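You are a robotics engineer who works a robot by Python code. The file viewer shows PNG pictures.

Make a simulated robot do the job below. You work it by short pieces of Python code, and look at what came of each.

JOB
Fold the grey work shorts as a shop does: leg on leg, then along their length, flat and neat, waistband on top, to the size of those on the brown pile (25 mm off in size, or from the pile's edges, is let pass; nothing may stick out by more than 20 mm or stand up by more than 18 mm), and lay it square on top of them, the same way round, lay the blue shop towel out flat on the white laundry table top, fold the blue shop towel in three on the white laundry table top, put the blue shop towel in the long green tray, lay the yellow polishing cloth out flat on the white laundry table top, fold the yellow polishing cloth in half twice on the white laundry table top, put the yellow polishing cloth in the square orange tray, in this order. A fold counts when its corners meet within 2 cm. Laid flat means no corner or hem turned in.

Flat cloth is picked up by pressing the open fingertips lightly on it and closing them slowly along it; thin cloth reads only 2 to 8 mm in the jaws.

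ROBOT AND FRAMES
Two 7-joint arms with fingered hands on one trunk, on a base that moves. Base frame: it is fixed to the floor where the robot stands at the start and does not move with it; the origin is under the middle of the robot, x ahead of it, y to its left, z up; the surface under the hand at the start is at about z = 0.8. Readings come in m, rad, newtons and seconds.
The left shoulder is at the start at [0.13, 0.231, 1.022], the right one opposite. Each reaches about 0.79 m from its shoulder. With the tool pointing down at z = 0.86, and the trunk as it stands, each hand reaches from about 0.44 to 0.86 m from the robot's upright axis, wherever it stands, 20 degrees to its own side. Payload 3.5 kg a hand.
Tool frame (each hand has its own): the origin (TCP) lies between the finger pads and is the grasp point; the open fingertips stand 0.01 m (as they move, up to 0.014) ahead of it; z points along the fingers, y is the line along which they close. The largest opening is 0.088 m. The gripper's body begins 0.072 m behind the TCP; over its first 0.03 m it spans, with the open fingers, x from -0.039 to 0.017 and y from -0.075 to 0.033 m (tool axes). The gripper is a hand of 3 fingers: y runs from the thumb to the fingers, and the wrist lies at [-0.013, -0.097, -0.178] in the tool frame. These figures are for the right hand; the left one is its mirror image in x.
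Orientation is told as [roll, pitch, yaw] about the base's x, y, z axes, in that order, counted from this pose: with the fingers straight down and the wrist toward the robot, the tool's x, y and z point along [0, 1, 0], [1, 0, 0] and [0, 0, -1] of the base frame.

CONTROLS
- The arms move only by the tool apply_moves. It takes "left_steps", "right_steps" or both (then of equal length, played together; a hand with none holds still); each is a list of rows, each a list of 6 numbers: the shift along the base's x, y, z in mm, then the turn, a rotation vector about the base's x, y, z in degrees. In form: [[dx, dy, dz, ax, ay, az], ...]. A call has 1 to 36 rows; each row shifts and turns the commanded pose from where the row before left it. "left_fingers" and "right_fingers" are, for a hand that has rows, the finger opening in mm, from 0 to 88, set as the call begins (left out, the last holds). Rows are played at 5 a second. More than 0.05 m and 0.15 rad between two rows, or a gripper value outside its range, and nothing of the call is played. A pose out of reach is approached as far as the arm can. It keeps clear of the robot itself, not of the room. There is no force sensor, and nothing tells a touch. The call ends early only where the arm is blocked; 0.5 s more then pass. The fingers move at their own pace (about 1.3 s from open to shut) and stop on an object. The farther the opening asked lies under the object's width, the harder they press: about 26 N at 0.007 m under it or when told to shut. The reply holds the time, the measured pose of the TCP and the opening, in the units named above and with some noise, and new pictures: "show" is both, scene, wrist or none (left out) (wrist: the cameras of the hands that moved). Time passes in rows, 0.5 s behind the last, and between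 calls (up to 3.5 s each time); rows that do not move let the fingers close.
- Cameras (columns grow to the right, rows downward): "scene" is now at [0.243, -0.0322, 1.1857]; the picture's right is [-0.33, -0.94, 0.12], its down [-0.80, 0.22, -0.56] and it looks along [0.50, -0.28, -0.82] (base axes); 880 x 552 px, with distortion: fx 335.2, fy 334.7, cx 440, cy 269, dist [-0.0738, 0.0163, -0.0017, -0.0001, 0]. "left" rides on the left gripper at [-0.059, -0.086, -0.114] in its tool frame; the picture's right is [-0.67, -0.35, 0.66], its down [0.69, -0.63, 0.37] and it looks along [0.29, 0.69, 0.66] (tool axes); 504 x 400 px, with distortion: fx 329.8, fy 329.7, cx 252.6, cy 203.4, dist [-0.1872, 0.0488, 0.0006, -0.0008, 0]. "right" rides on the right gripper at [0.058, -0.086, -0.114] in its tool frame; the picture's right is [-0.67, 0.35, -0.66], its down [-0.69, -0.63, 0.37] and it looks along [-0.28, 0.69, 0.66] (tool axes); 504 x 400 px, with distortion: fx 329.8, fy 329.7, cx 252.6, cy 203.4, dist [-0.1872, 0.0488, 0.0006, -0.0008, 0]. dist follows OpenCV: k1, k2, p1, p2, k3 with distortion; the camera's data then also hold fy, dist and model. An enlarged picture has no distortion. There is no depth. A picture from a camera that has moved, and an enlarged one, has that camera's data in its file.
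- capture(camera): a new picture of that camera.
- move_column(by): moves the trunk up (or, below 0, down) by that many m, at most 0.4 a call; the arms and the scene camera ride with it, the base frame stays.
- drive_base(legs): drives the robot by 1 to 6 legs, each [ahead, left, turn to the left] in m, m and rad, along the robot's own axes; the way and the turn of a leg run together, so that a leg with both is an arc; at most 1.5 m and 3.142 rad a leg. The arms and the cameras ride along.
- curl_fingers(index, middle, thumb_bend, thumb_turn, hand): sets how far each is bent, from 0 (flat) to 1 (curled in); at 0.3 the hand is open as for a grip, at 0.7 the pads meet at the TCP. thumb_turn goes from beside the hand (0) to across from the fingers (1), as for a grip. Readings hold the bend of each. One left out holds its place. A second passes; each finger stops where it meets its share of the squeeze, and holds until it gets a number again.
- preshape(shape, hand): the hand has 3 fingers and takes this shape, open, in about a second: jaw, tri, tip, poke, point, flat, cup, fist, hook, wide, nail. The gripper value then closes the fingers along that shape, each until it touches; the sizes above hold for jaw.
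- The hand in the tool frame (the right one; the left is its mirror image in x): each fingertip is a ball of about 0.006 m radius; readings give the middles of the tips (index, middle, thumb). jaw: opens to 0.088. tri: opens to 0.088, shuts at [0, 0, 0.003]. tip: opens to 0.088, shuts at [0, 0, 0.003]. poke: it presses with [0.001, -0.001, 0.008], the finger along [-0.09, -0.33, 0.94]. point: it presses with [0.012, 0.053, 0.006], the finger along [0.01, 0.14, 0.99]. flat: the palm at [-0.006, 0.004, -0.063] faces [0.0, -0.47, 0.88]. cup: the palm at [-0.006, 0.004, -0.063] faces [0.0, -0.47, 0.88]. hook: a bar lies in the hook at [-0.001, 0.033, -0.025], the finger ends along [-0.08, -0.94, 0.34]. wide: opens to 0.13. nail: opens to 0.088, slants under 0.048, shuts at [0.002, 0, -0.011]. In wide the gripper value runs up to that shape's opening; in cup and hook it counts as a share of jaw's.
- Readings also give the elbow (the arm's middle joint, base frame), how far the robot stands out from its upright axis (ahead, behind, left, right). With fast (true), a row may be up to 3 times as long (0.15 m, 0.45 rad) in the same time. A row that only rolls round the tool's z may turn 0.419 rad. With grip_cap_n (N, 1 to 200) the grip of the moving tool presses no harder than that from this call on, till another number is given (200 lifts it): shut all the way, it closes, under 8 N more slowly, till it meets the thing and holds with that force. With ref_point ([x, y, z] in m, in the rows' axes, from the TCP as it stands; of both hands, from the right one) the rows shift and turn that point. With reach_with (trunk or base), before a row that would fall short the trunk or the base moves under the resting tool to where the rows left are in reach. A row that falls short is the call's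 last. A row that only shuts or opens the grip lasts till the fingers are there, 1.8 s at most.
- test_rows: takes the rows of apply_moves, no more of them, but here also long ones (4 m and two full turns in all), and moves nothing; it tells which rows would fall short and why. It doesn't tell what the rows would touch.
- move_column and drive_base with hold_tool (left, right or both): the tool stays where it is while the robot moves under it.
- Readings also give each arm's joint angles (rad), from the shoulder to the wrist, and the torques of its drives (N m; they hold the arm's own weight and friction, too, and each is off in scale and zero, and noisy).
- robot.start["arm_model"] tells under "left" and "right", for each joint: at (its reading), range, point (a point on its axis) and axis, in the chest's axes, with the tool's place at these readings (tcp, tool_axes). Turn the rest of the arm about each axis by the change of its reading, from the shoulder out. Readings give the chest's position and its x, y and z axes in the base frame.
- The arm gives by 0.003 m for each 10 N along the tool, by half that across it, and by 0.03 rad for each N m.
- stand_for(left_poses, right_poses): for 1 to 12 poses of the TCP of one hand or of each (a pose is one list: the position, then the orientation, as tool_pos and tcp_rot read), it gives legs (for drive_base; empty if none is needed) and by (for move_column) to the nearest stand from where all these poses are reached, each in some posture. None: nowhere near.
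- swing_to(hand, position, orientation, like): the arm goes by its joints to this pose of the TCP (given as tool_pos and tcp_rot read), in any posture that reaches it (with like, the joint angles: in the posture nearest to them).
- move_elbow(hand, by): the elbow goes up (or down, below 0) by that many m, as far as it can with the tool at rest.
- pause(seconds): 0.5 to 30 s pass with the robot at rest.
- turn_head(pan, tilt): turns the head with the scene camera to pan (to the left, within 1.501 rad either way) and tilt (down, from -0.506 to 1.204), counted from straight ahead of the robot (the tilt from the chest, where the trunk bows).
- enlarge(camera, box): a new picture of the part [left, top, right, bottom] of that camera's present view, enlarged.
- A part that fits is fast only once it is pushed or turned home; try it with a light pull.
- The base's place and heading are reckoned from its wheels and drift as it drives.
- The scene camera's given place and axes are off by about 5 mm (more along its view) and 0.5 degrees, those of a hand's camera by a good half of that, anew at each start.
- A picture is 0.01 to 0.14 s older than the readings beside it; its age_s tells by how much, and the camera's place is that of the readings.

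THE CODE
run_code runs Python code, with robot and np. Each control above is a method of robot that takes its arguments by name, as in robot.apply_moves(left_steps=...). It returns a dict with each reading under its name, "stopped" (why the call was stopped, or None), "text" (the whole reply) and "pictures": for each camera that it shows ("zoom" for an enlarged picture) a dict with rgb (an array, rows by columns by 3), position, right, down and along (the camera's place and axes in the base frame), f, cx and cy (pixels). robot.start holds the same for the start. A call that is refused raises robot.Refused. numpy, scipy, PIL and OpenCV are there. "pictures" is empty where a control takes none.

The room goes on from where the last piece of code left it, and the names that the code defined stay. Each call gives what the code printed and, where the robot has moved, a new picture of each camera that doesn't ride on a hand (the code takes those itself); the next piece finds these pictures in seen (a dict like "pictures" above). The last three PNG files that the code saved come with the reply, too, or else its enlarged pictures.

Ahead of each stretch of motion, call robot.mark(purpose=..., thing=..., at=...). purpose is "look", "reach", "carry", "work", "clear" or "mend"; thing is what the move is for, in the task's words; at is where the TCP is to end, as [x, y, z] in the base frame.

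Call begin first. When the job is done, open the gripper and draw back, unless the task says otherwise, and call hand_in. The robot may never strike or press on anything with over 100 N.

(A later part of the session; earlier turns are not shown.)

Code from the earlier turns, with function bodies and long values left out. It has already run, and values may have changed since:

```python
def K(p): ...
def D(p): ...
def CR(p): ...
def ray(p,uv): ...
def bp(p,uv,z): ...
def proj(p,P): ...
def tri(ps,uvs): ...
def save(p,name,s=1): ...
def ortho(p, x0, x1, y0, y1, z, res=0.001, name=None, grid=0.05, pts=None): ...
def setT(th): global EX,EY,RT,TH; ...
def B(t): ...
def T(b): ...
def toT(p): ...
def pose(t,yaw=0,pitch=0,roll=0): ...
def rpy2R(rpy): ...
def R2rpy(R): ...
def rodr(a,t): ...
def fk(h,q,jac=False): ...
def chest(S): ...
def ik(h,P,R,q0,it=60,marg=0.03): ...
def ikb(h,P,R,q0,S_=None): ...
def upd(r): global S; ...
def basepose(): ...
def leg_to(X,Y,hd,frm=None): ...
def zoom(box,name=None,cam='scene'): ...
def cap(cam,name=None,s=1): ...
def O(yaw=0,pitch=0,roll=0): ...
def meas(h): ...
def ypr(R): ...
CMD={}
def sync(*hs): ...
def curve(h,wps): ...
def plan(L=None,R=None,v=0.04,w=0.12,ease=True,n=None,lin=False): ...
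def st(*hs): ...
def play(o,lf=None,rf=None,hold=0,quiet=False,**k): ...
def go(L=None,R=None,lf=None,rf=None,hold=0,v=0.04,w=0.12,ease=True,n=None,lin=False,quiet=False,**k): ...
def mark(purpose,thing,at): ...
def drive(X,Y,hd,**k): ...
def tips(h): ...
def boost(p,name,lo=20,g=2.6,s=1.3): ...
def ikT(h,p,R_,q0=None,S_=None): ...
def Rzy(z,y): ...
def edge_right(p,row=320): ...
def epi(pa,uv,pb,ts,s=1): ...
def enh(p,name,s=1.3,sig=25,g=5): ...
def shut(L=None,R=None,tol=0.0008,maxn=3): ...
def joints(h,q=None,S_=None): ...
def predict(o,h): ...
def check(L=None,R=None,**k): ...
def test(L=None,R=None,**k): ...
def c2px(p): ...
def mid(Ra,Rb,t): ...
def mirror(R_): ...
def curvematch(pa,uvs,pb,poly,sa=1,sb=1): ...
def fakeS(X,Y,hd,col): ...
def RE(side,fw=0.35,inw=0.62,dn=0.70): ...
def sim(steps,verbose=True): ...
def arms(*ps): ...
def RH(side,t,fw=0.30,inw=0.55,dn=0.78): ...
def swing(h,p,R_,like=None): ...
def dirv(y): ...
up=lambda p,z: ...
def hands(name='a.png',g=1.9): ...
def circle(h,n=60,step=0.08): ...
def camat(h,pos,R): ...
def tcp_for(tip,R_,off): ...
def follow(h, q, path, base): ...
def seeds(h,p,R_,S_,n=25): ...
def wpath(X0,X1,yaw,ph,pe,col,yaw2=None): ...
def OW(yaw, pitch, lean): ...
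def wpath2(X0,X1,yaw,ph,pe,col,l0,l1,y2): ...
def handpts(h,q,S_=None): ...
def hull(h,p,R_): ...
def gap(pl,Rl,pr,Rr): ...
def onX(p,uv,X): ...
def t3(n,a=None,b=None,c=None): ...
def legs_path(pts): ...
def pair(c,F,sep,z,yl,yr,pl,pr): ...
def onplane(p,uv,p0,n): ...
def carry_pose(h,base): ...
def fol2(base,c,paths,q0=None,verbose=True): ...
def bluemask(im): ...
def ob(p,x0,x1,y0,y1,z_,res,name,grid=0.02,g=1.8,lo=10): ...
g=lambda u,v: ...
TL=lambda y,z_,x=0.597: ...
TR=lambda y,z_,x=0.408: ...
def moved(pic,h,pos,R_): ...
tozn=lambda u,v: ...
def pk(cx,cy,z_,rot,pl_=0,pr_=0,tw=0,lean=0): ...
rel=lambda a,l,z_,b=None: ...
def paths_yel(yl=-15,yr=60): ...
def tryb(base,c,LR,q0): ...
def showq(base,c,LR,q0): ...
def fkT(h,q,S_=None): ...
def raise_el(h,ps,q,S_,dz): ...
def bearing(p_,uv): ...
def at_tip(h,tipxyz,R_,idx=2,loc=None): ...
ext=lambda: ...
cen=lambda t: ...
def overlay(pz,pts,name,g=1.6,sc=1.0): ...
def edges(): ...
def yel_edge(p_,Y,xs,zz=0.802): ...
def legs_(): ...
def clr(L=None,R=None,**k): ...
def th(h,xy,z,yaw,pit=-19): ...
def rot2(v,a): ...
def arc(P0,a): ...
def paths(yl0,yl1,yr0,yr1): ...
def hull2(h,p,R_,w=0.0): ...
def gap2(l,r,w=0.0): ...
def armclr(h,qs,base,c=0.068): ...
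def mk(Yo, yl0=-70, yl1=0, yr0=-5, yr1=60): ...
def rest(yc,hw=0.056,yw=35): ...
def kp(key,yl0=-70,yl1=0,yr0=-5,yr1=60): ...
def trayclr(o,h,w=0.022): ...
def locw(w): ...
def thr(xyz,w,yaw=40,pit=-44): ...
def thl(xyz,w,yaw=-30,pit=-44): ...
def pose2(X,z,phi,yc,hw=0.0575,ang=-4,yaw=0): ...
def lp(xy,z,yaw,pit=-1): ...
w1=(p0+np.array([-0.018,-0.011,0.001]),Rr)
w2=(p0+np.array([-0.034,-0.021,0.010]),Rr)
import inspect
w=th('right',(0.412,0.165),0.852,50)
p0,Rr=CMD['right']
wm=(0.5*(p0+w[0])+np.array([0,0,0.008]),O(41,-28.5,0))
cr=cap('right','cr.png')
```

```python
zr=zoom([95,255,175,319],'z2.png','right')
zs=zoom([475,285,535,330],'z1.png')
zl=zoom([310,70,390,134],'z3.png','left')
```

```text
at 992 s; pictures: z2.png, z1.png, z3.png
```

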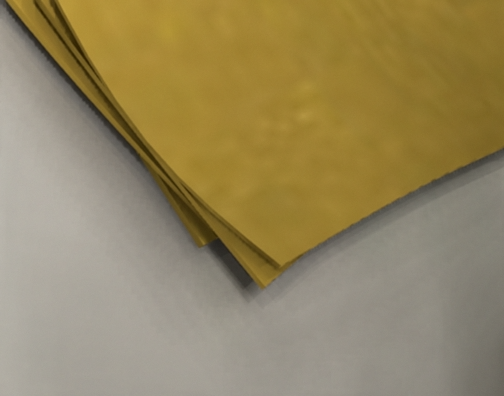

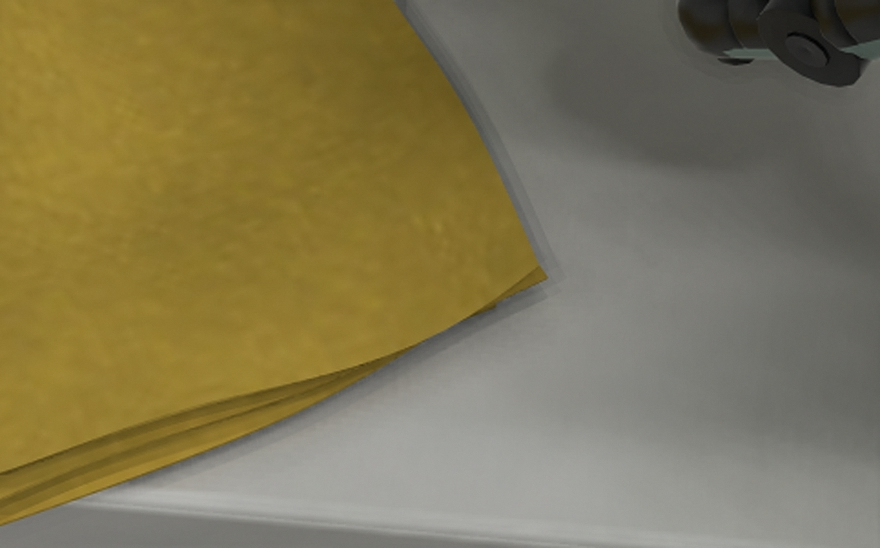

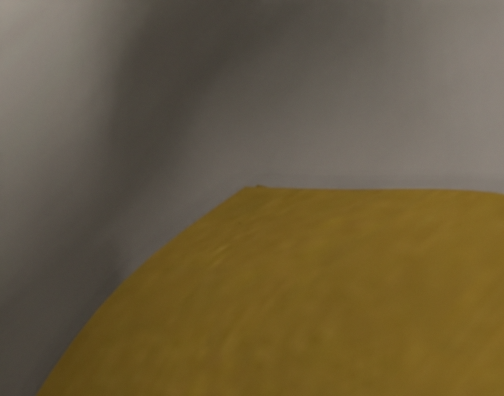

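```python
print('L4',tri([zr,zl],[(281,265),(245,186)]), tri([zr,zs],[(281,265),(540,265)]))
print('L3',tri([zr,zl],[(263,287),(260,185)]), tri([zr,zs],[(263,287),(547,278)]))
print('L1',tri([zr,zs],[(200,246),(494,308)]))
for n,uv,z in (('L4',(281,265),0.808),('L3',(263,287),0.806),('L1',(200,246),0.802),('L2',(205,240),0.804)):
    print(n,np.round(bp(zr,uv,z),4))
z1=zoom([390,220,540,350],'z1.png')
for n,uv,z in (('dbl',(193,182),0.812),('closed',(489,108),0.806),('open',(643,369),0.806),('foldend',(292,474),0.812),('foldend b',(302,492),0.798)):
    print(n,np.round(bp(z1,uv,z),4))
print(tri([z1,cr],[(292,474),(31,80)]),tri([z1,cr],[(302,492),(19,82)]))
```

```text
L4 (array([0.4019, 0.1816, 0.8061]), [2.5433444145995425, 1.8911828426100374]) (array([0.4017, 0.182 , 0.8052]), [11.29851926706283, 6.932996849147149])
L3 (array([0.4009, 0.1804, 0.8045]), [3.262117116852688, 2.402301413684301]) (array([0.4009, 0.1808, 0.8034]), [11.608833638924164, 7.064242294789469])
L1 (array([0.3992, 0.1872, 0.7977]), [13.213785852312522, 8.079859005615406])
L4 [0.4008 0.1808 0.808 ]
L3 [0.4001 0.1798 0.806 ]
L1 [0.3975 0.1853 0.802 ]
L2 [0.3967 0.185  0.804 ]
dbl [0.4721 0.3694 0.812 ]
closed [0.5286 0.2448 0.806 ]
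open [0.3984 0.1819 0.806 ]
foldend [0.3398 0.3121 0.812 ]
foldend b [0.3396 0.309  0.798 ]
(array([0.3411, 0.3123, 0.8127]), [4.173633723728496, 2.659925252560813]) (array([0.3351, 0.3081, 0.8108]), [3.995310853087739, 2.6212558606947547])
at 992 s; pictures: z1.png
```

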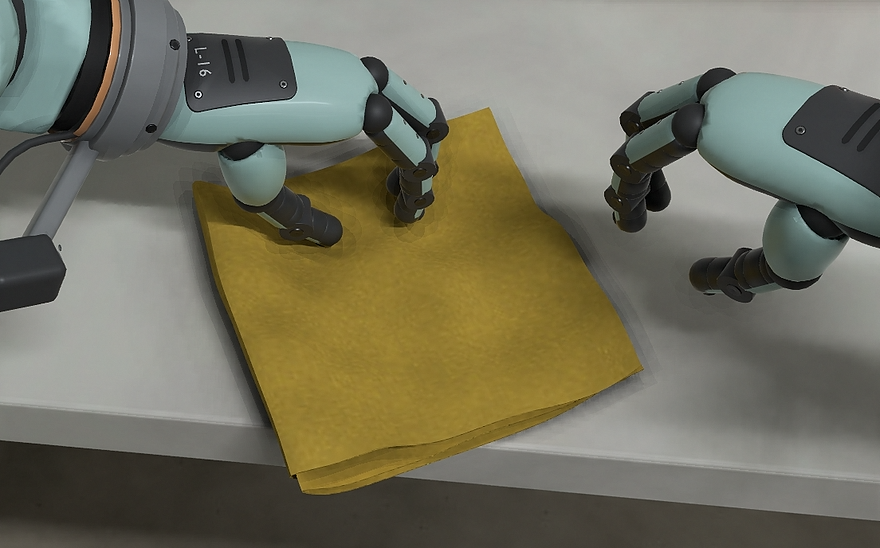

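```python
a=np.array([0.4075,0.2035]); 
w1=th('right',(0.408,0.199),0.826,50); w2=th('right',a,0.8082,50)
mark('reach','yellow polishing cloth',w2[0])
r=go(R=[w1,w2],v=[0.018,0.007],hold=1)
print(tips('right'),tips('left'))
cr=cap('right','cr.png')
zoom([390,220,540,350],'z1.png')
print(CMD['left'][0], th('left',(0.454,0.311),0.808,-72)[0])
```

```text
right at [0.4188 0.215  0.8169] ypr [ 50.2 -18.9  -0.1] err [ 0.6 -1.  -0. ] w 0.0217 q [ 0.8   0.78 -0.74  2.06  0.98 -1.01  0.59]
[[0.4263 0.2301 0.8189]
 [0.4365 0.2221 0.8201]
 [0.4094 0.2027 0.8094]] [[0.4607 0.2768 0.8201]
 [0.4732 0.2809 0.82  ]
 [0.4548 0.3106 0.8097]]
[0.4602 0.296  0.8157] [0.4592 0.295  0.8155]
at 994 s; pictures: scene, cr.png, z1.png
```

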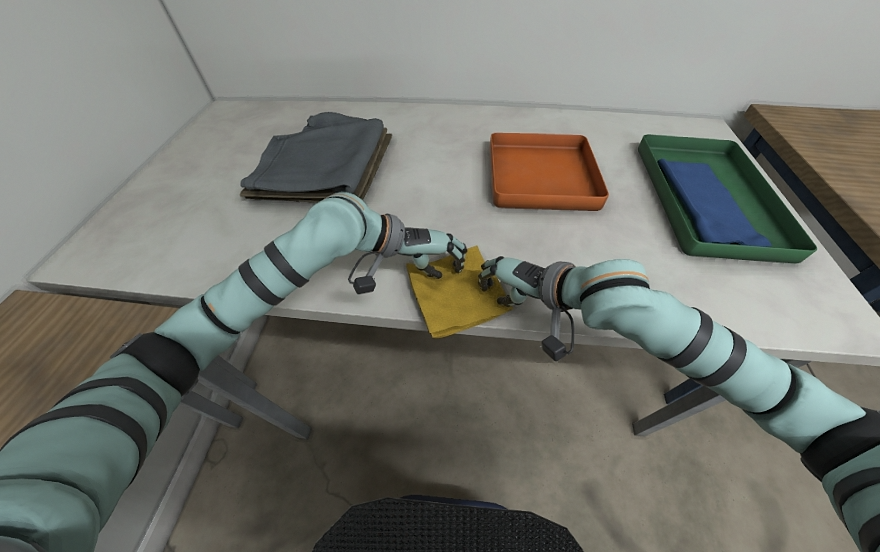

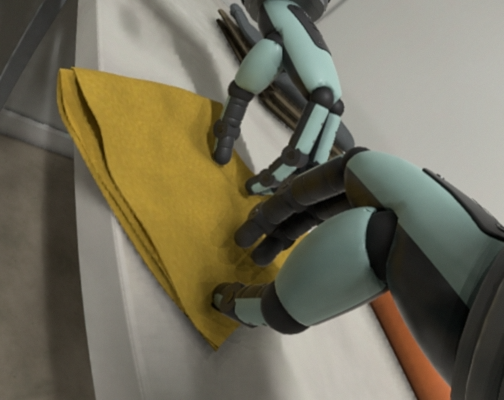

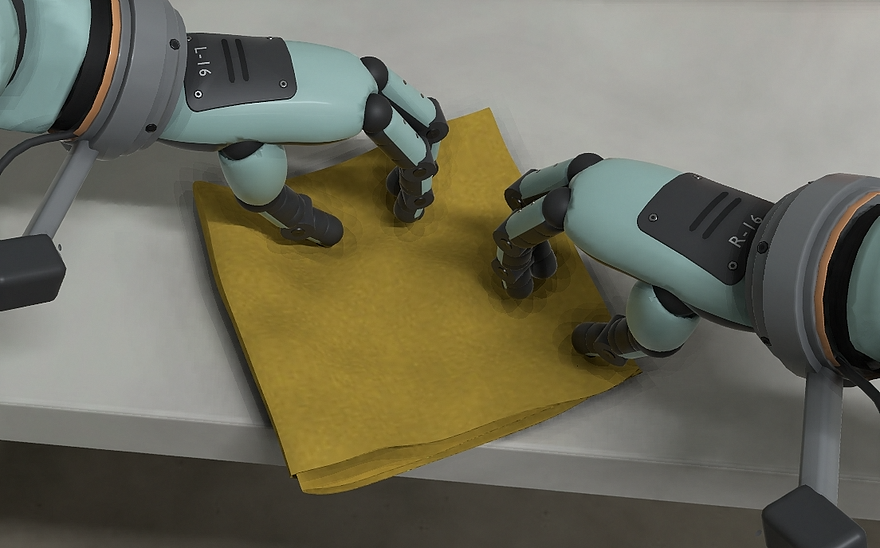

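```python
c0=np.array([0.3685,0.246]); c1=np.array([0.376,0.246])
aR=np.array([0.4075,0.2035]); aL=np.array([0.455,0.312])
def rt(v,d):
    d=np.radians(d); return np.array([v[0]*np.cos(d)-v[1]*np.sin(d), v[0]*np.sin(d)+v[1]*np.cos(d)])
Ls=[th('left',aL,0.8082,-72)];Rs=[th('right',aR,0.8068,50)]
for s in np.linspace(0,1,9)[1:]:
    c=c0+(c1-c0)*s
    Ls.append(th('left',c+rt(aL-c0,-25*s),0.8082,-72)); Rs.append(th('right',c+rt(aR-c0,-25*s),0.8068,50))
test(Ls,Rs)
print(gap2(Ls[-1],Rs[-1],0.022) if True else '')
print(Ls[-1][0],Rs[-1][0])
```

```text
2 rows: every row is in reach
0.039
[0.4875 0.2533 0.8157] [0.4041 0.2035 0.8155]
at 994 s; pictures: scene
```

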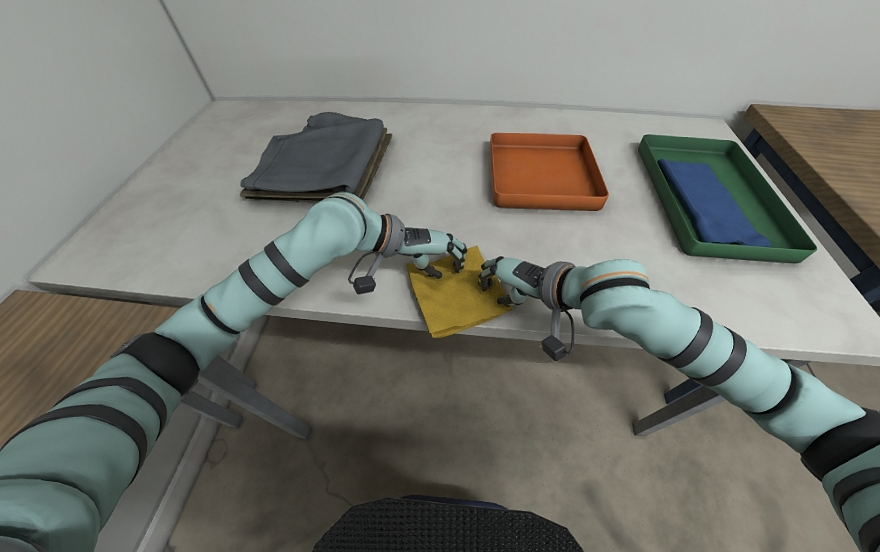

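```python
mark('work','yellow polishing cloth',Rs[-1][0])
r=go(L=Ls,R=Rs,n=[1]*9 if False else None,v=0.006,hold=1)
print(tips('right'),tips('left'))
cr=cap('right','cr.png')
z1=zoom([390,220,540,350],'z1.png')
```

```text
left at [0.4862 0.2543 0.8173] ypr [-71.8 -19.   -0.3] err [-1.3  1.   1.6] w 0.0215 q [ 0.98  0.54 -0.64  1.52  1.63 -1.08 -0.25]
right at [0.4046 0.2038 0.8175] ypr [ 50.1 -19.   -0.2] err [0.5 0.3 2. ] w 0.0237 q [ 0.75  0.82 -0.73  2.12  0.97 -1.    0.6 ]
[[0.4121 0.2189 0.8196]
 [0.4223 0.2109 0.8208]
 [0.3937 0.1907 0.8098]] [[0.4874 0.2365 0.8199]
 [0.4998 0.2405 0.8197]
 [0.4812 0.2693 0.8086]]
at 997 s; pictures: scene, cr.png, z1.png
```

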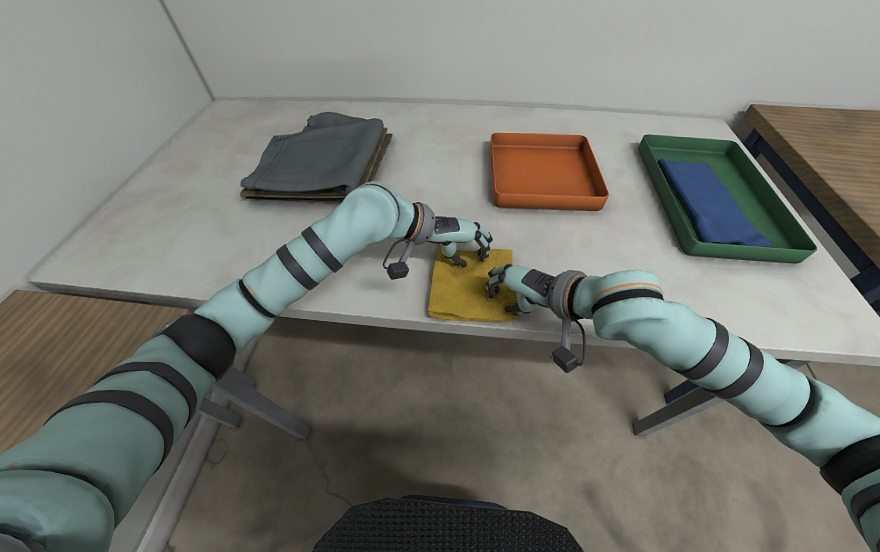

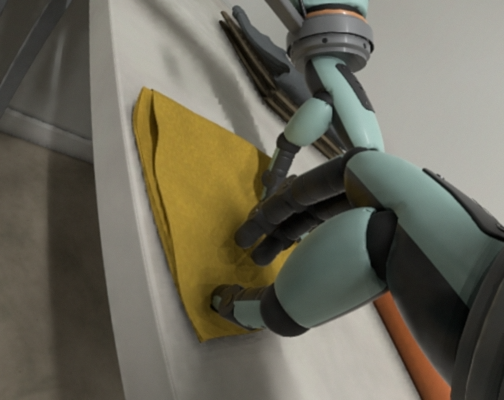

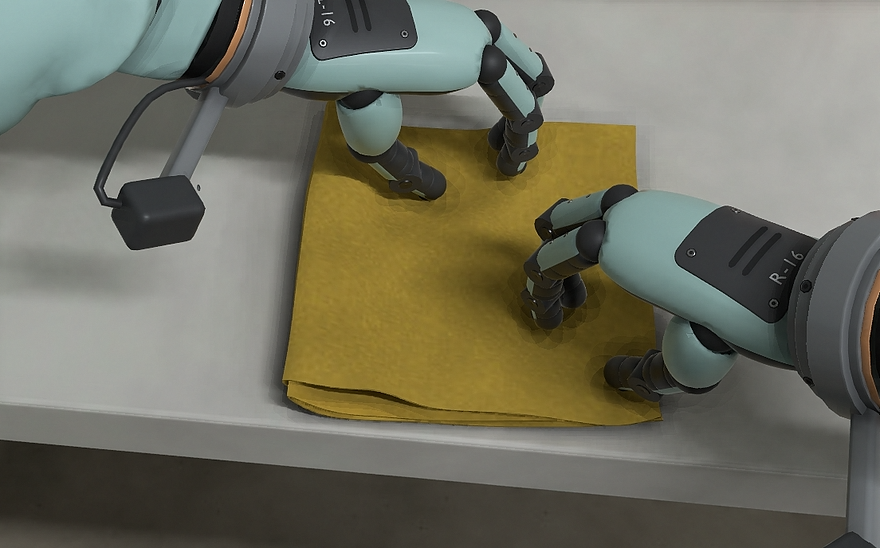

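```python
pL,RL=CMD['left']; pR,RR=CMD['right']
l1=(pL+np.array([0,0.002,0.022]),RL)
l3=thl((0.335,0.36,0.845),52,yaw=-30,pit=-40)
l2=(0.5*(l1[0]+l3[0])+np.array([0,0.005,0.02]),O(-51,-29.5,0))
r1=(pR+np.array([0,0,0.018]),RR)
r3=th('right',(0.412,0.236),0.842,45)
r2=(0.5*(r1[0]+r3[0])+np.array([0,0,0.006]),O(47,-19,0))
test([l1,l2,l3],[r1,r2,r3]); print(clr([l1,l2,l3],[r1,r2,r3])); print([gap2(a,b,0.04) for a,b in ((l1,r1),(l2,r2),(l3,r3))])
```

```text
9 rows: every row is in reach
{'left': 0.08, 'right': 0.123, 'gap': 0.009}
{'left': 0.08, 'right': 0.123, 'gap': 0.009}
[0.035, 0.015, 0.073]
at 997 s; pictures: scene
```

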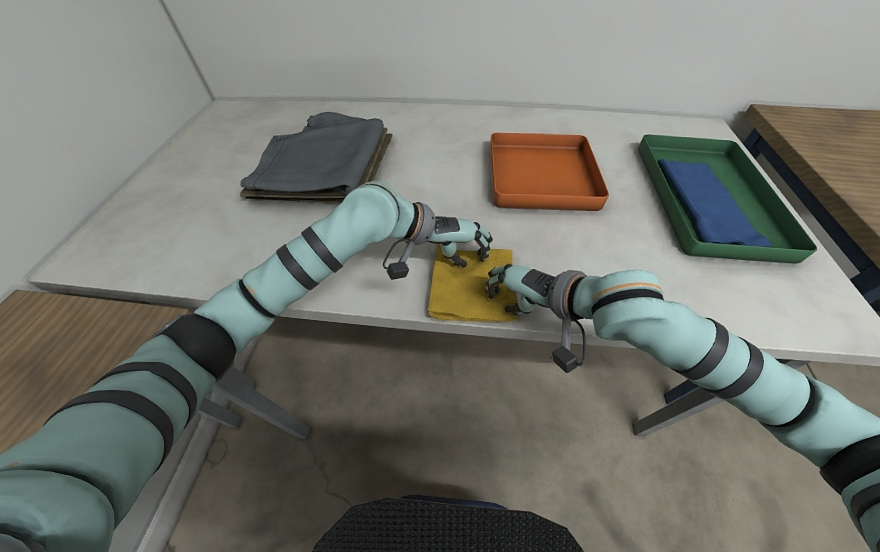

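```python
l2=(np.array([0.435,0.335,0.872]),O(-53,-28,0))
r2=(r1[0]+np.array([0.002,0.006,0.012]),O(48,-19,0))
test([l1,l2,l3],[r1,r2,r3]); print(clr([l1,l2,l3],[r1,r2,r3])); print([gap2(a,b,0.04) for a,b in ((l1,r1),(l2,r2),(l3,r3))])
print(l3[0])
```

```text
9 rows: every row is in reach
{'left': 0.075, 'right': 0.123, 'gap': 0.031}
{'left': 0.075, 'right': 0.123, 'gap': 0.031}
[0.035, 0.063, 0.073]
[0.3561 0.3478 0.8674]
at 997 s; pictures: scene
```

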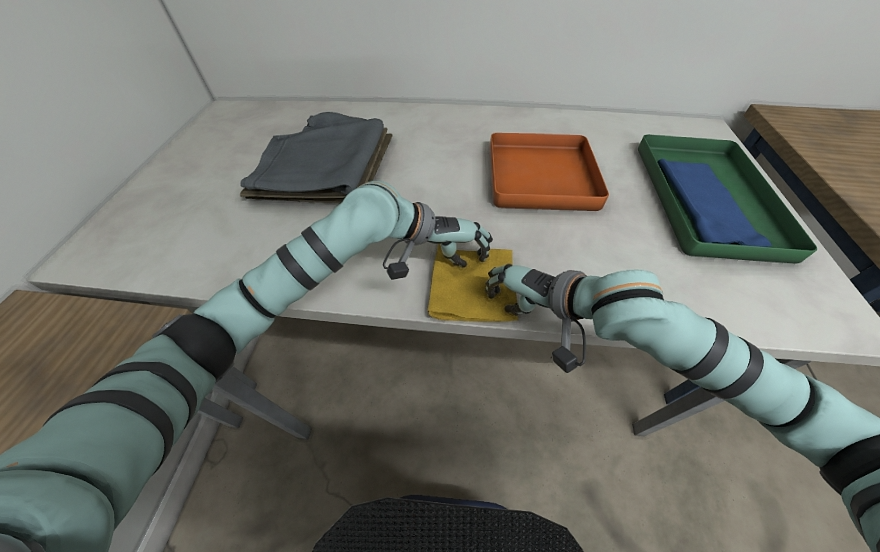

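```python
mark('clear','yellow polishing cloth',r3[0])
r=go(L=[l1,l2,l3],R=[r1,r2,r3],v=[0.011,0.025,0.025],hold=4)
cr=cap('right','cr.png'); cl=cap('left','cl.png')
z1=zoom([390,220,540,350],'z1.png')
```

```text
left at [0.3543 0.3468 0.8672] ypr [-30.1 -39.8  -0.1] err [-1.7 -1.  -0.2] w 0.0201 q [ 0.14  0.44 -0.38  2.49  0.43 -1.02  0.52]
right at [0.4234 0.2448 0.8506] ypr [ 45.1 -19.1  -0.1] err [-0.3 -2.7 -0.1] w 0.0228 q [ 0.88  0.68 -0.74  2.09  0.92 -1.22  0.83]
at 1001 s; pictures: scene, cr.png, cl.png, z1.png
```

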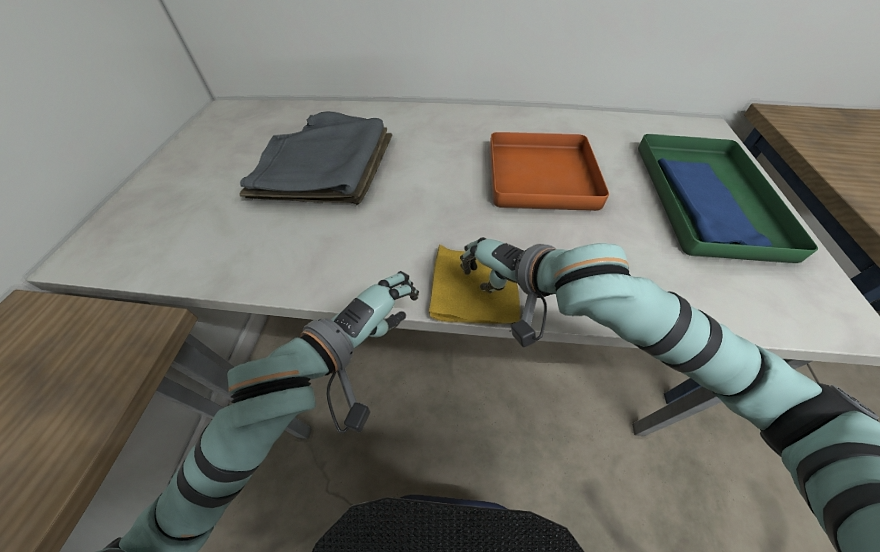

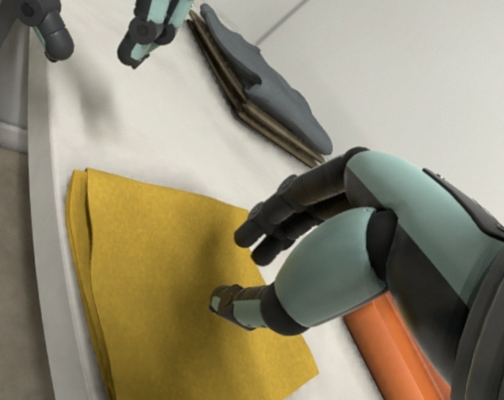

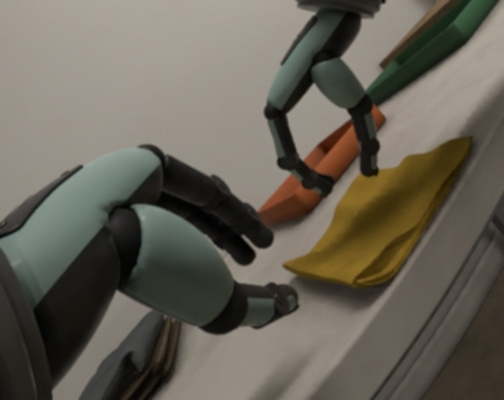

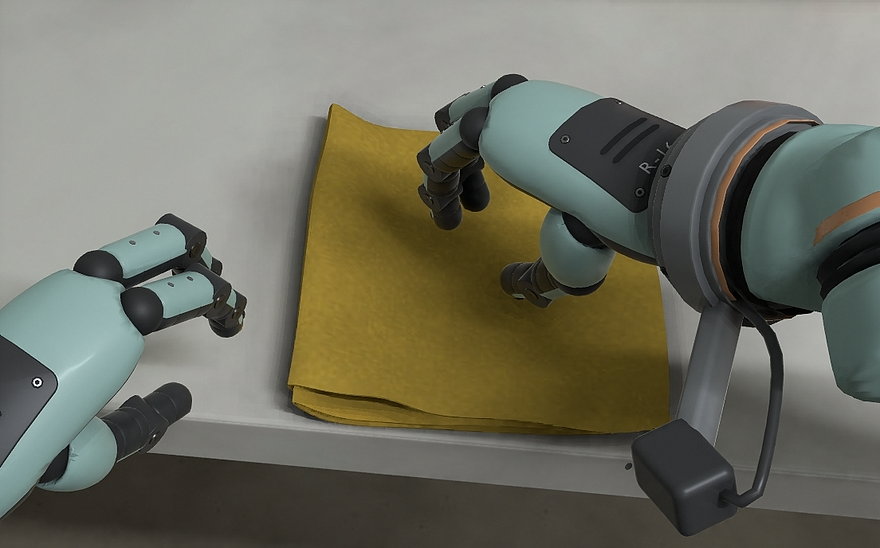

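```python
zl=zoom([430,110,500,166],'z3.png','left')
zl2=zoom([270,190,430,318],'z4.png','left')
boost(zl,'z3.png',lo=5,g=2.2,s=1.6); boost(zl2,'z4.png',lo=5,g=2.2,s=1.6)
zr=zoom([40,140,190,260],'z2.png','right')
for n,uv,z in (('dbl',(331,103),0.815),('foldend top',(289,384),0.815),('foldend b',(296,408),0.804),('near bot',(330,422),0.802),('near mid',(480,430),0.802),('near r',(620,434),0.804),('side r',(669,400),0.806)):
    print(n,np.round(bp(z1,uv,z),4))
print(tri([z1,cl],[(331,103),(283,265)]))
print(bp(cl,(473,136),0.806))
```

```text
dbl [0.5175 0.3148 0.815 ]
foldend top [0.3749 0.3173 0.815 ]
foldend b [0.3709 0.3147 0.804 ]
near bot [0.367  0.3013 0.802 ]
near mid [0.3683 0.2441 0.802 ]
near r [0.3698 0.1917 0.804 ]
side r [0.3848 0.173  0.806 ]
(array([0.5142, 0.3138, 0.8184]), [1.4602817154853158, 0.6554931685063816])
[0.3715 0.1762 0.806 ]
at 1001 s; pictures: z3.png, z4.png, z2.png
```

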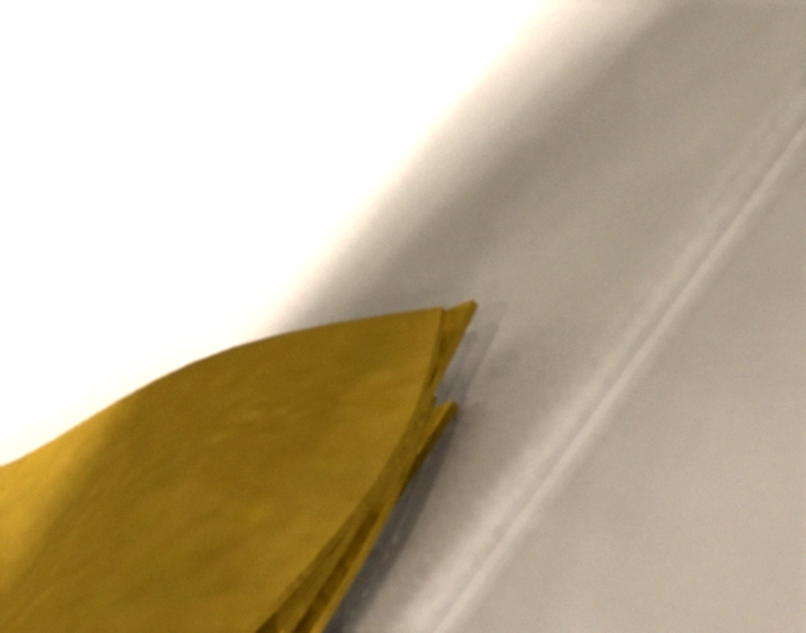

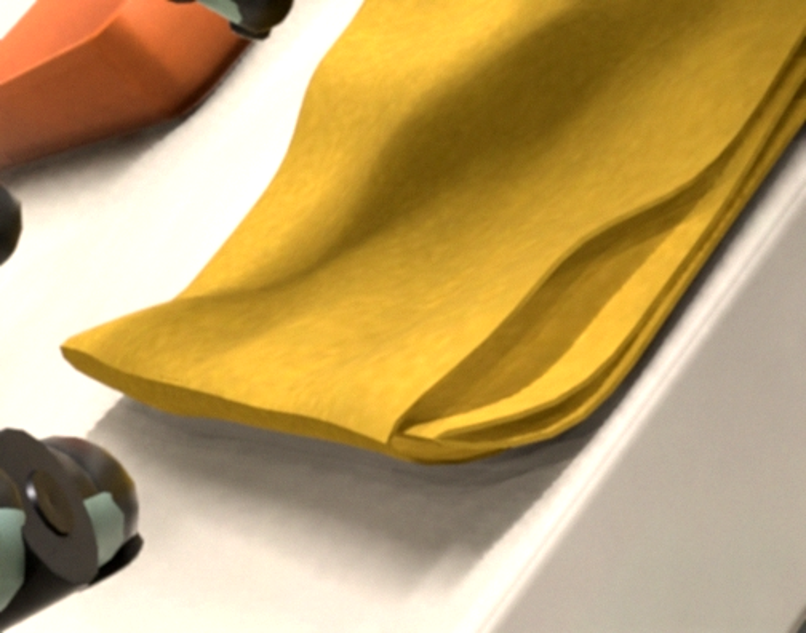

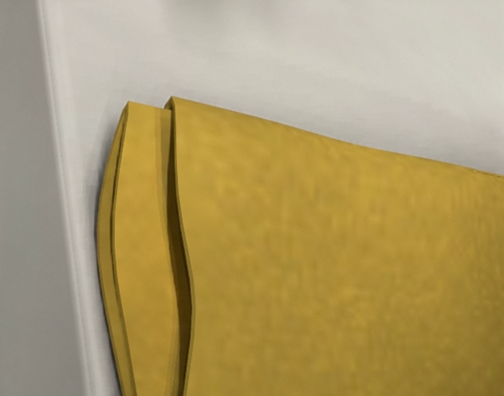

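```python
r1=th('right',(0.421,0.2435),0.822,45); r2=th('right',(0.421,0.2435),0.8072,45)
l1=thl((0.338,0.356,0.82),52,yaw=-30,pit=-40); l2=thl((0.343,0.35,0.795),52,yaw=-30,pit=-40)
test([l1,l2],[r1,r2]); print(clr([l1,l2],[r1,r2]))
mark('reach','yellow polishing cloth',r2[0])
r=go(L=[l1,l2],R=[r1,r2],lf=52,v=[0.012,0.009],hold=1)
print(tips('right'),tips('left'))
z1=zoom([390,220,540,350],'z1.png')
```

```text
2 rows: every row is in reach
{'left': 0.11, 'right': 0.122, 'gap': 0.059}
{'left': 0.11, 'right': 0.122, 'gap': 0.059}
left at [0.363  0.3356 0.8186] ypr [-30.1 -39.8  -0.1] err [-1.  -2.3  1.2] w 0.053 q [ 0.09  0.42 -0.43  2.34  0.3  -0.8   0.44]
right at [0.4319 0.2557 0.8168] ypr [ 45.1 -19.1  -0.1] err [-0.8  0.8  0.9] w 0.0231 q [ 0.85  0.63 -0.78  1.99  0.83 -1.12  0.76]
[[0.4407 0.2702 0.8189]
 [0.4502 0.2613 0.8201]
 [0.421  0.2449 0.8093]] [[0.3839 0.3177 0.8373]
 [0.3907 0.3297 0.8368]
 [0.3437 0.3474 0.7959]]
at 1003 s; pictures: scene, z1.png
```

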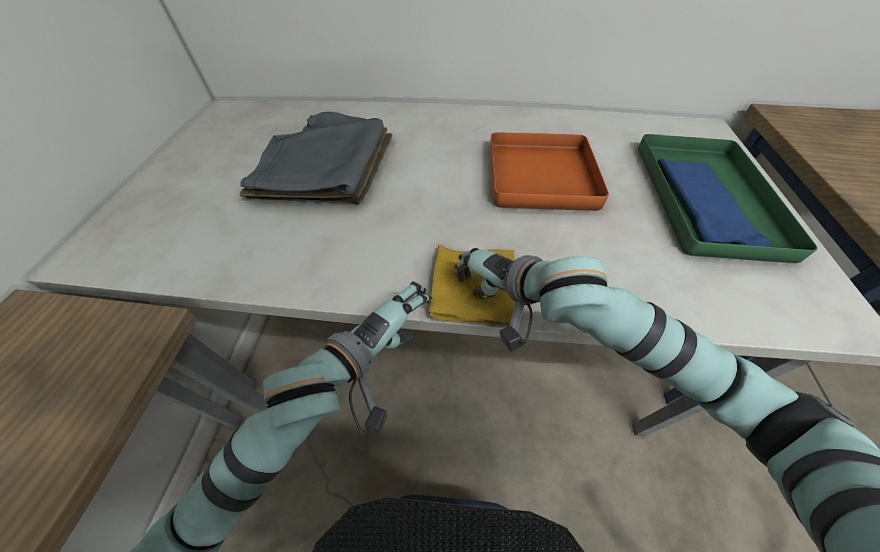

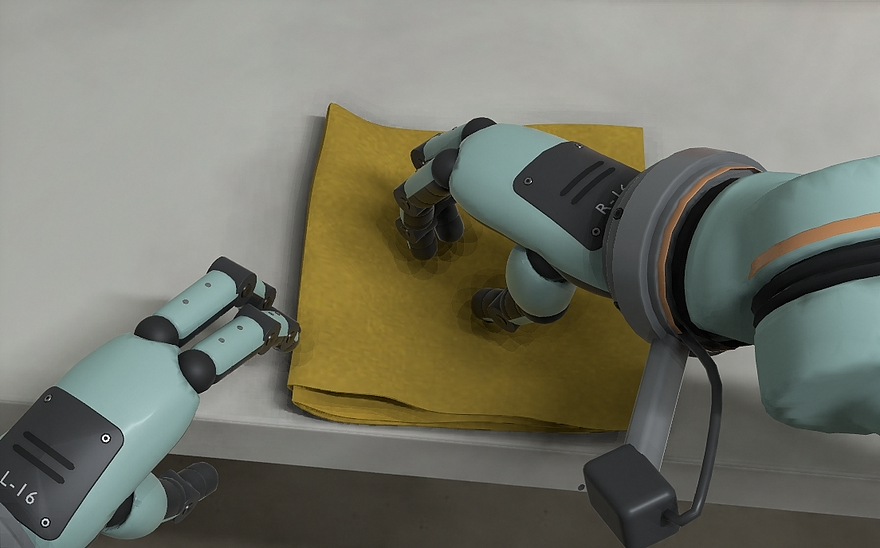

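```python
r1=th('right',(0.419,0.2435),0.8066,45); r2=th('right',(0.386,0.2435),0.8066,45)
mark('work','yellow polishing cloth',r2[0])
r=go(R=[r1,r2],v=0.006,hold=1)
print(tips('right'))
z1=zoom([390,230,540,360],'z1.png')
cl=cap('left','cl.png'); cr=cap('right','cr.png')
```

```text
right at [0.3989 0.2541 0.8166] ypr [ 45.1 -19.3  -0.3] err [ 1.2 -0.8  1.3] w 0.0232 q [ 0.78  0.63 -0.78  2.11  0.78 -1.2   0.83]
[[0.4077 0.2686 0.8187]
 [0.4172 0.2597 0.82  ]
 [0.388  0.2433 0.8091]]
at 1004 s; pictures: scene, z1.png, cl.png, cr.png
```

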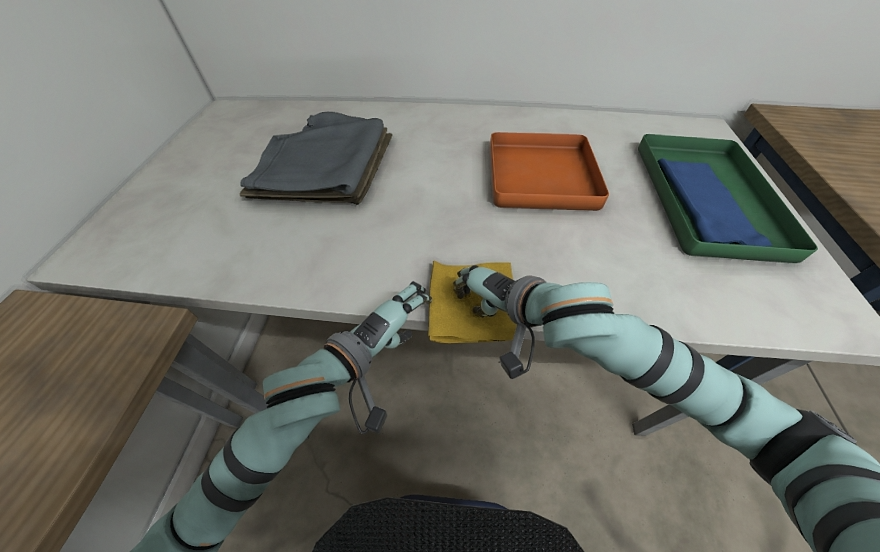

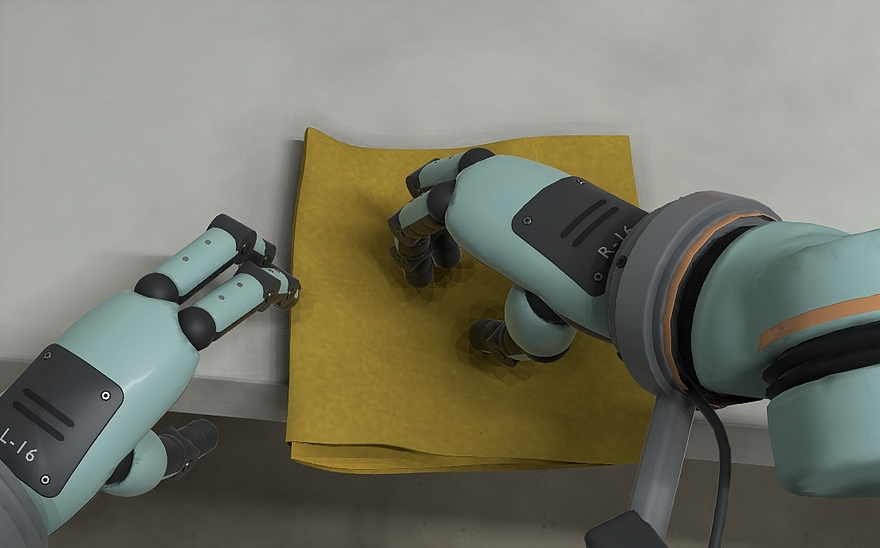

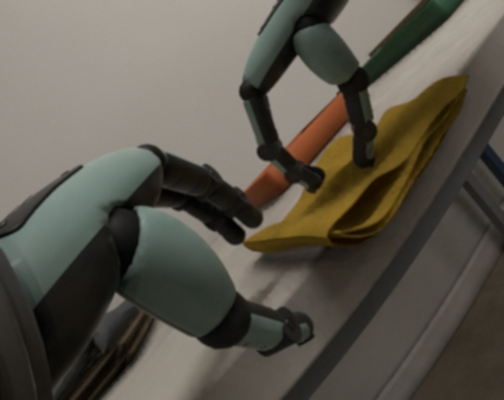

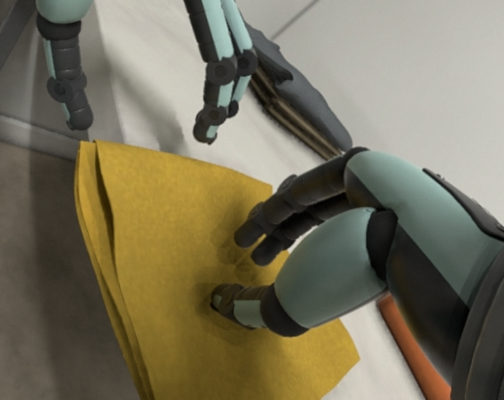

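```python
print('L4 foldend',tri([z1,cl,cr],[(286,441),(329,243),(95,141)]))
print('inner foldend',tri([z1,cl,cr],[(291,459),(333,242),(80,141)]))
print('open corner', [np.round(bp(cl,(468,75),z),4) for z in (0.795,0.8,0.805,0.81)])
print('edge',[np.round(bp(z1,uv,0.8),4) for uv in ((340,473),(450,472),(600,467),(638,464))])
print('far',[np.round(bp(z1,uv,z),4) for uv,z in (((307,127),0.817),((630,136),0.806))])
zl=zoom([420,50,490,106],'z3.png','left'); boost(zl,'z3.png',lo=5,g=2.2,s=1.6)
```

```text
L4 foldend (array([0.339 , 0.3153, 0.8083]), [5.620426658094049, 2.562382643839266, 3.697561378333718])
inner foldend (array([0.3328, 0.3139, 0.8079]), [8.556355700209316, 7.982715465437493, 2.915203895518741])
open corner [array([0.3577, 0.1613, 0.795 ]), array([0.3449, 0.1788, 0.8   ]), array([0.332 , 0.1962, 0.805 ]), array([0.3192, 0.2137, 0.81  ])]
edge [array([0.3297, 0.2942, 0.8   ]), array([0.3334, 0.254 , 0.8   ]), array([0.3399, 0.1993, 0.8   ]), array([0.3423, 0.1854, 0.8   ])]
far [array([0.4777, 0.3214, 0.817 ]), array([0.492, 0.184, 0.806])]
at 1004 s; pictures: z3.png
```

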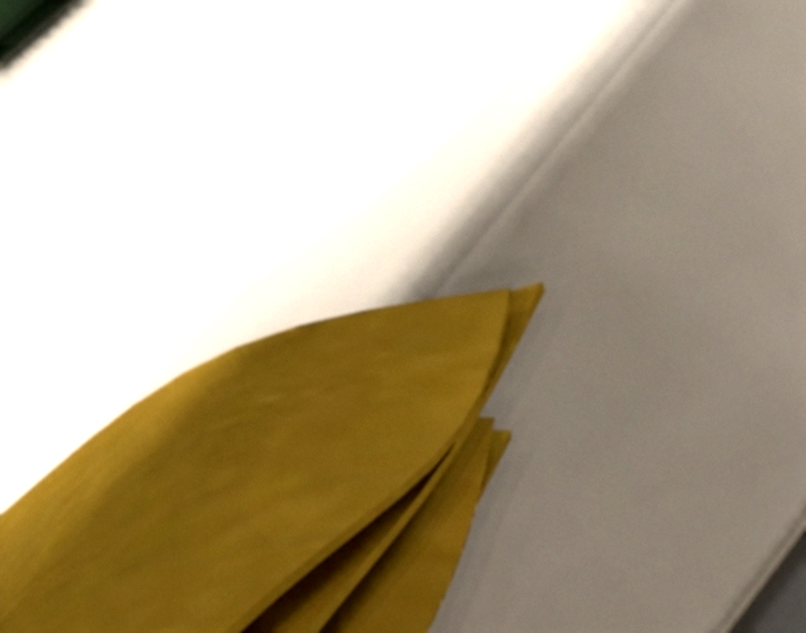

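```python
r1=th('right',(0.3805,0.2425),0.8066,45); r2=th('right',(0.3805,0.2415),0.826,45)
r3=thr((0.355,0.185,0.845),22,yaw=39,pit=-29)
r4=thr((0.340,0.148,0.825),52,yaw=33,pit=-40); r5=thr((0.343,0.146,0.790),52,yaw=33,pit=-40)
test(None,[r1,r2,r3,r4,r5]); print(r3[0],r4[0],r5[0])
mark('reach','yellow polishing cloth',r5[0])
r=go(R=[r1,r2,r3],v=[0.005,0.009,0.022],quiet=True)
r=go(R=[r4,r5],rf=52,v=[0.018,0.012],hold=1)
print(tips('right'))
z1=zoom([390,240,560,370],'z1.png')
cl=cap('left','cl.png'); cr=cap('right','cr.png')
```

```text
7 rows: every row is in reach
[0.3667 0.1944 0.855 ] [0.3604 0.1612 0.8474] [0.3634 0.1592 0.8124]
right at [0.3626 0.1587 0.8106] ypr [ 32.8 -40.    0.1] err [-0.8 -0.6 -1.8] w 0.0509 q [ 0.19  0.72 -0.55  2.32  0.13 -0.67  0.81]
[[0.3817 0.1759 0.8283]
 [0.3896 0.1661 0.8295]
 [0.3431 0.1455 0.7867]]
at 1008 s; pictures: scene, z1.png, cl.png, cr.png
```

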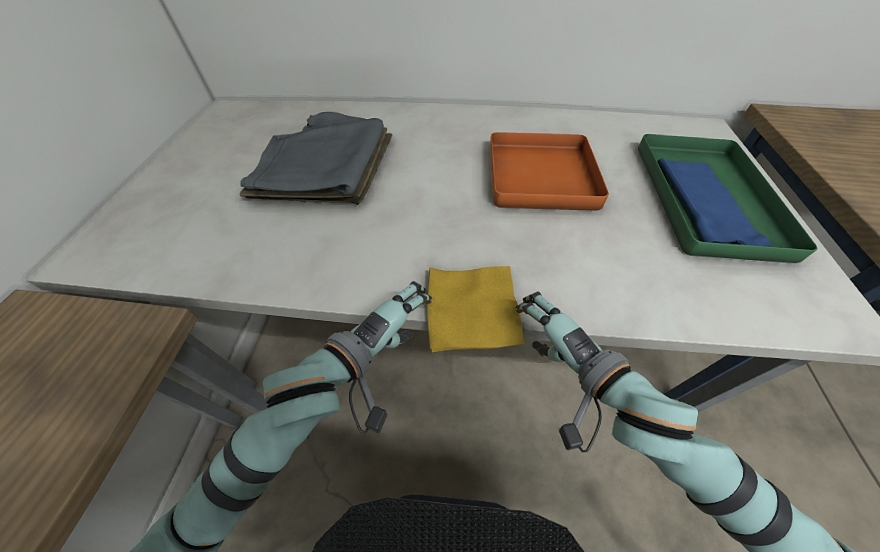

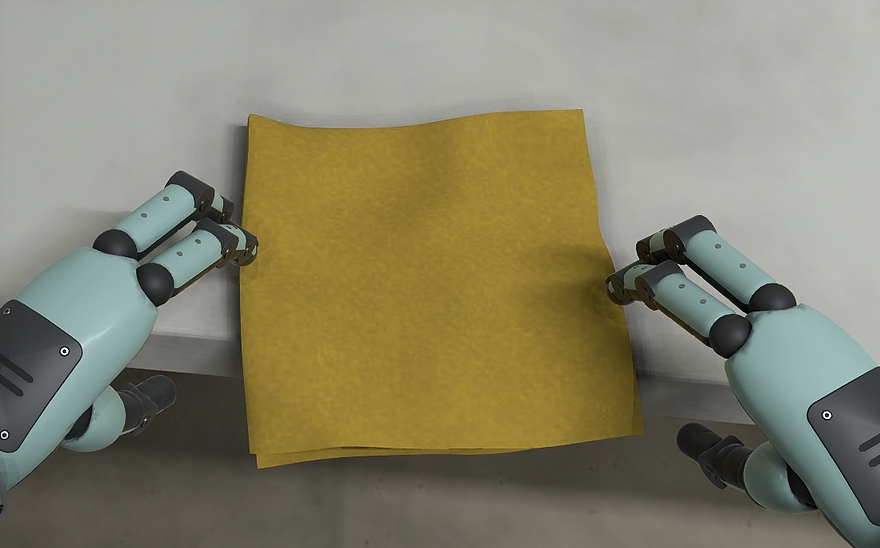

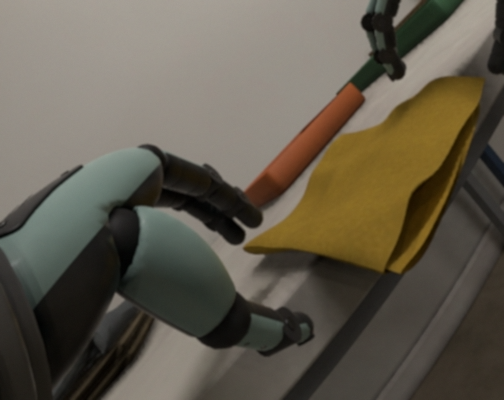

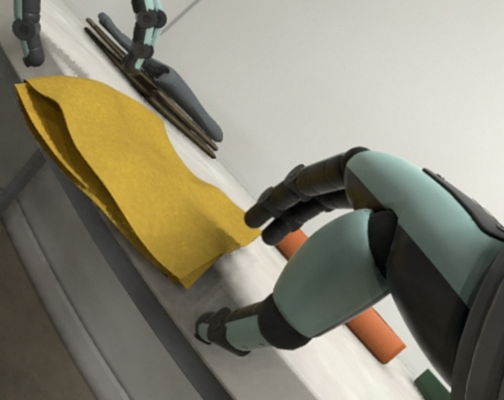

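```python
zr=zoom([130,220,250,316],'z2.png','right')
zl=zoom([320,200,450,304],'z3.png','left'); boost(zl,'z3.png',lo=5,g=2.2,s=1.4)
print('L4 foldend',tri([z1,cl,cr],[(249,453),(384,271),(26,81)]))
print('inner foldend',tri([z1,cl,cr],[(257,468),(401,273),(15,85)]))
print('L3',tri([z1,cl,cr],[(644,434),(484,79),(188,289)]))
```

```text
L4 foldend (array([0.3272, 0.3115, 0.7869]), [7.376041344248018, 2.351831744372536, 4.427676824582922])
inner foldend (array([0.3228, 0.3087, 0.7828]), [5.784268340393807, 2.872089069286925, 3.035674996587316])
L3 (array([0.3463, 0.1643, 0.788 ]), [6.003596900495336, 3.4232361475922715, 2.568840237666103])
at 1008 s; pictures: z2.png, z3.png
```

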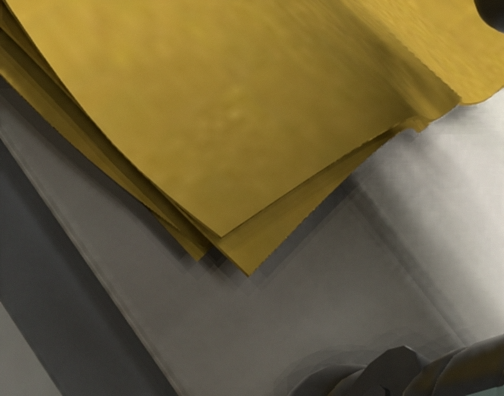

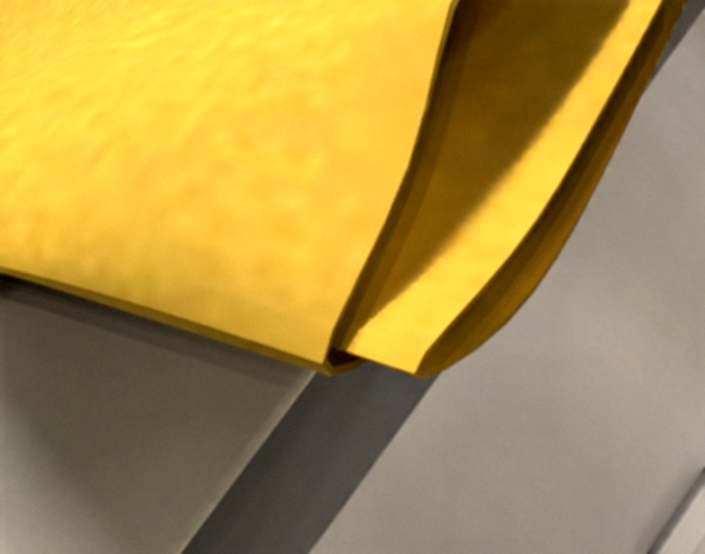

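```python
print([np.round(bp(z1,uv,0.8),4) for uv in ((160,335),(230,341),(650,376),(715,382))])
print([np.round(bp(z1,uv,0.77),4) for uv in ((160,370),(230,376),(650,415),(715,420))])
zs=zoom([490,310,560,360],'z1.png')
for n,uv in dict(L4=(222,236),L3=(249,276),L1=(199,261),L2=(207,251)).items():
    print(n,np.round(onplane(zr,uv,np.array([0.346,0,0]),np.array([1.,0,0])),4) if False else [np.round(bp(zr,uv,z),4) for z in (0.786,0.789,0.792)])
```

```text
[array([0.3642, 0.3505, 0.8   ]), array([0.3638, 0.3231, 0.8   ]), array([0.3619, 0.1634, 0.8   ]), array([0.3614, 0.1394, 0.8   ])]
[array([0.3643, 0.3535, 0.77  ]), array([0.364 , 0.3249, 0.77  ]), array([0.3607, 0.158 , 0.77  ]), array([0.3607, 0.1329, 0.77  ])]
L4 [array([0.3527, 0.1705, 0.786 ]), array([0.3453, 0.1685, 0.789 ]), array([0.3379, 0.1665, 0.792 ])]
L3 [array([0.3519, 0.1646, 0.786 ]), array([0.3446, 0.1629, 0.789 ]), array([0.3372, 0.1613, 0.792 ])]
L1 [array([0.3435, 0.1677, 0.786 ]), array([0.3366, 0.1659, 0.789 ]), array([0.3296, 0.164 , 0.792 ])]
L2 [array([0.3468, 0.1688, 0.786 ]), array([0.3397, 0.1669, 0.789 ]), array([0.3326, 0.165 , 0.792 ])]
at 1008 s; pictures: z1.png
```

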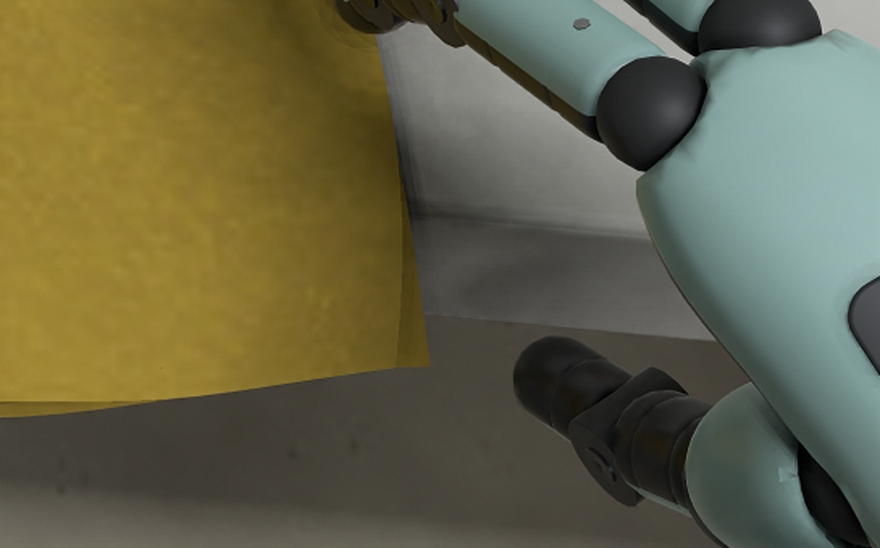

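```python
Lp=[thl(x,56,yaw=-35,pit=-44) for x in ((0.351,0.330,0.779),(0.354,0.310,0.778),(0.351,0.307,0.792),(0.346,0.305,0.802),(0.345,0.300,0.804))]
Rp=[thr(x,56,yaw=35,pit=-44) for x in ((0.352,0.154,0.781),(0.3548,0.173,0.781),(0.3548,0.176,0.792),(0.3546,0.179,0.802),(0.3544,0.184,0.805))]
test(Lp,Rp); print(clr(Lp,Rp)); print(gap2(Lp[-1],Rp[-1],0.056))
```

```text
4 rows: every row is in reach
{'left': 0.113, 'right': 0.114, 'gap': 0.017}
{'left': 0.113, 'right': 0.114, 'gap': 0.017}
0.035
at 1008 s; pictures: scene
```

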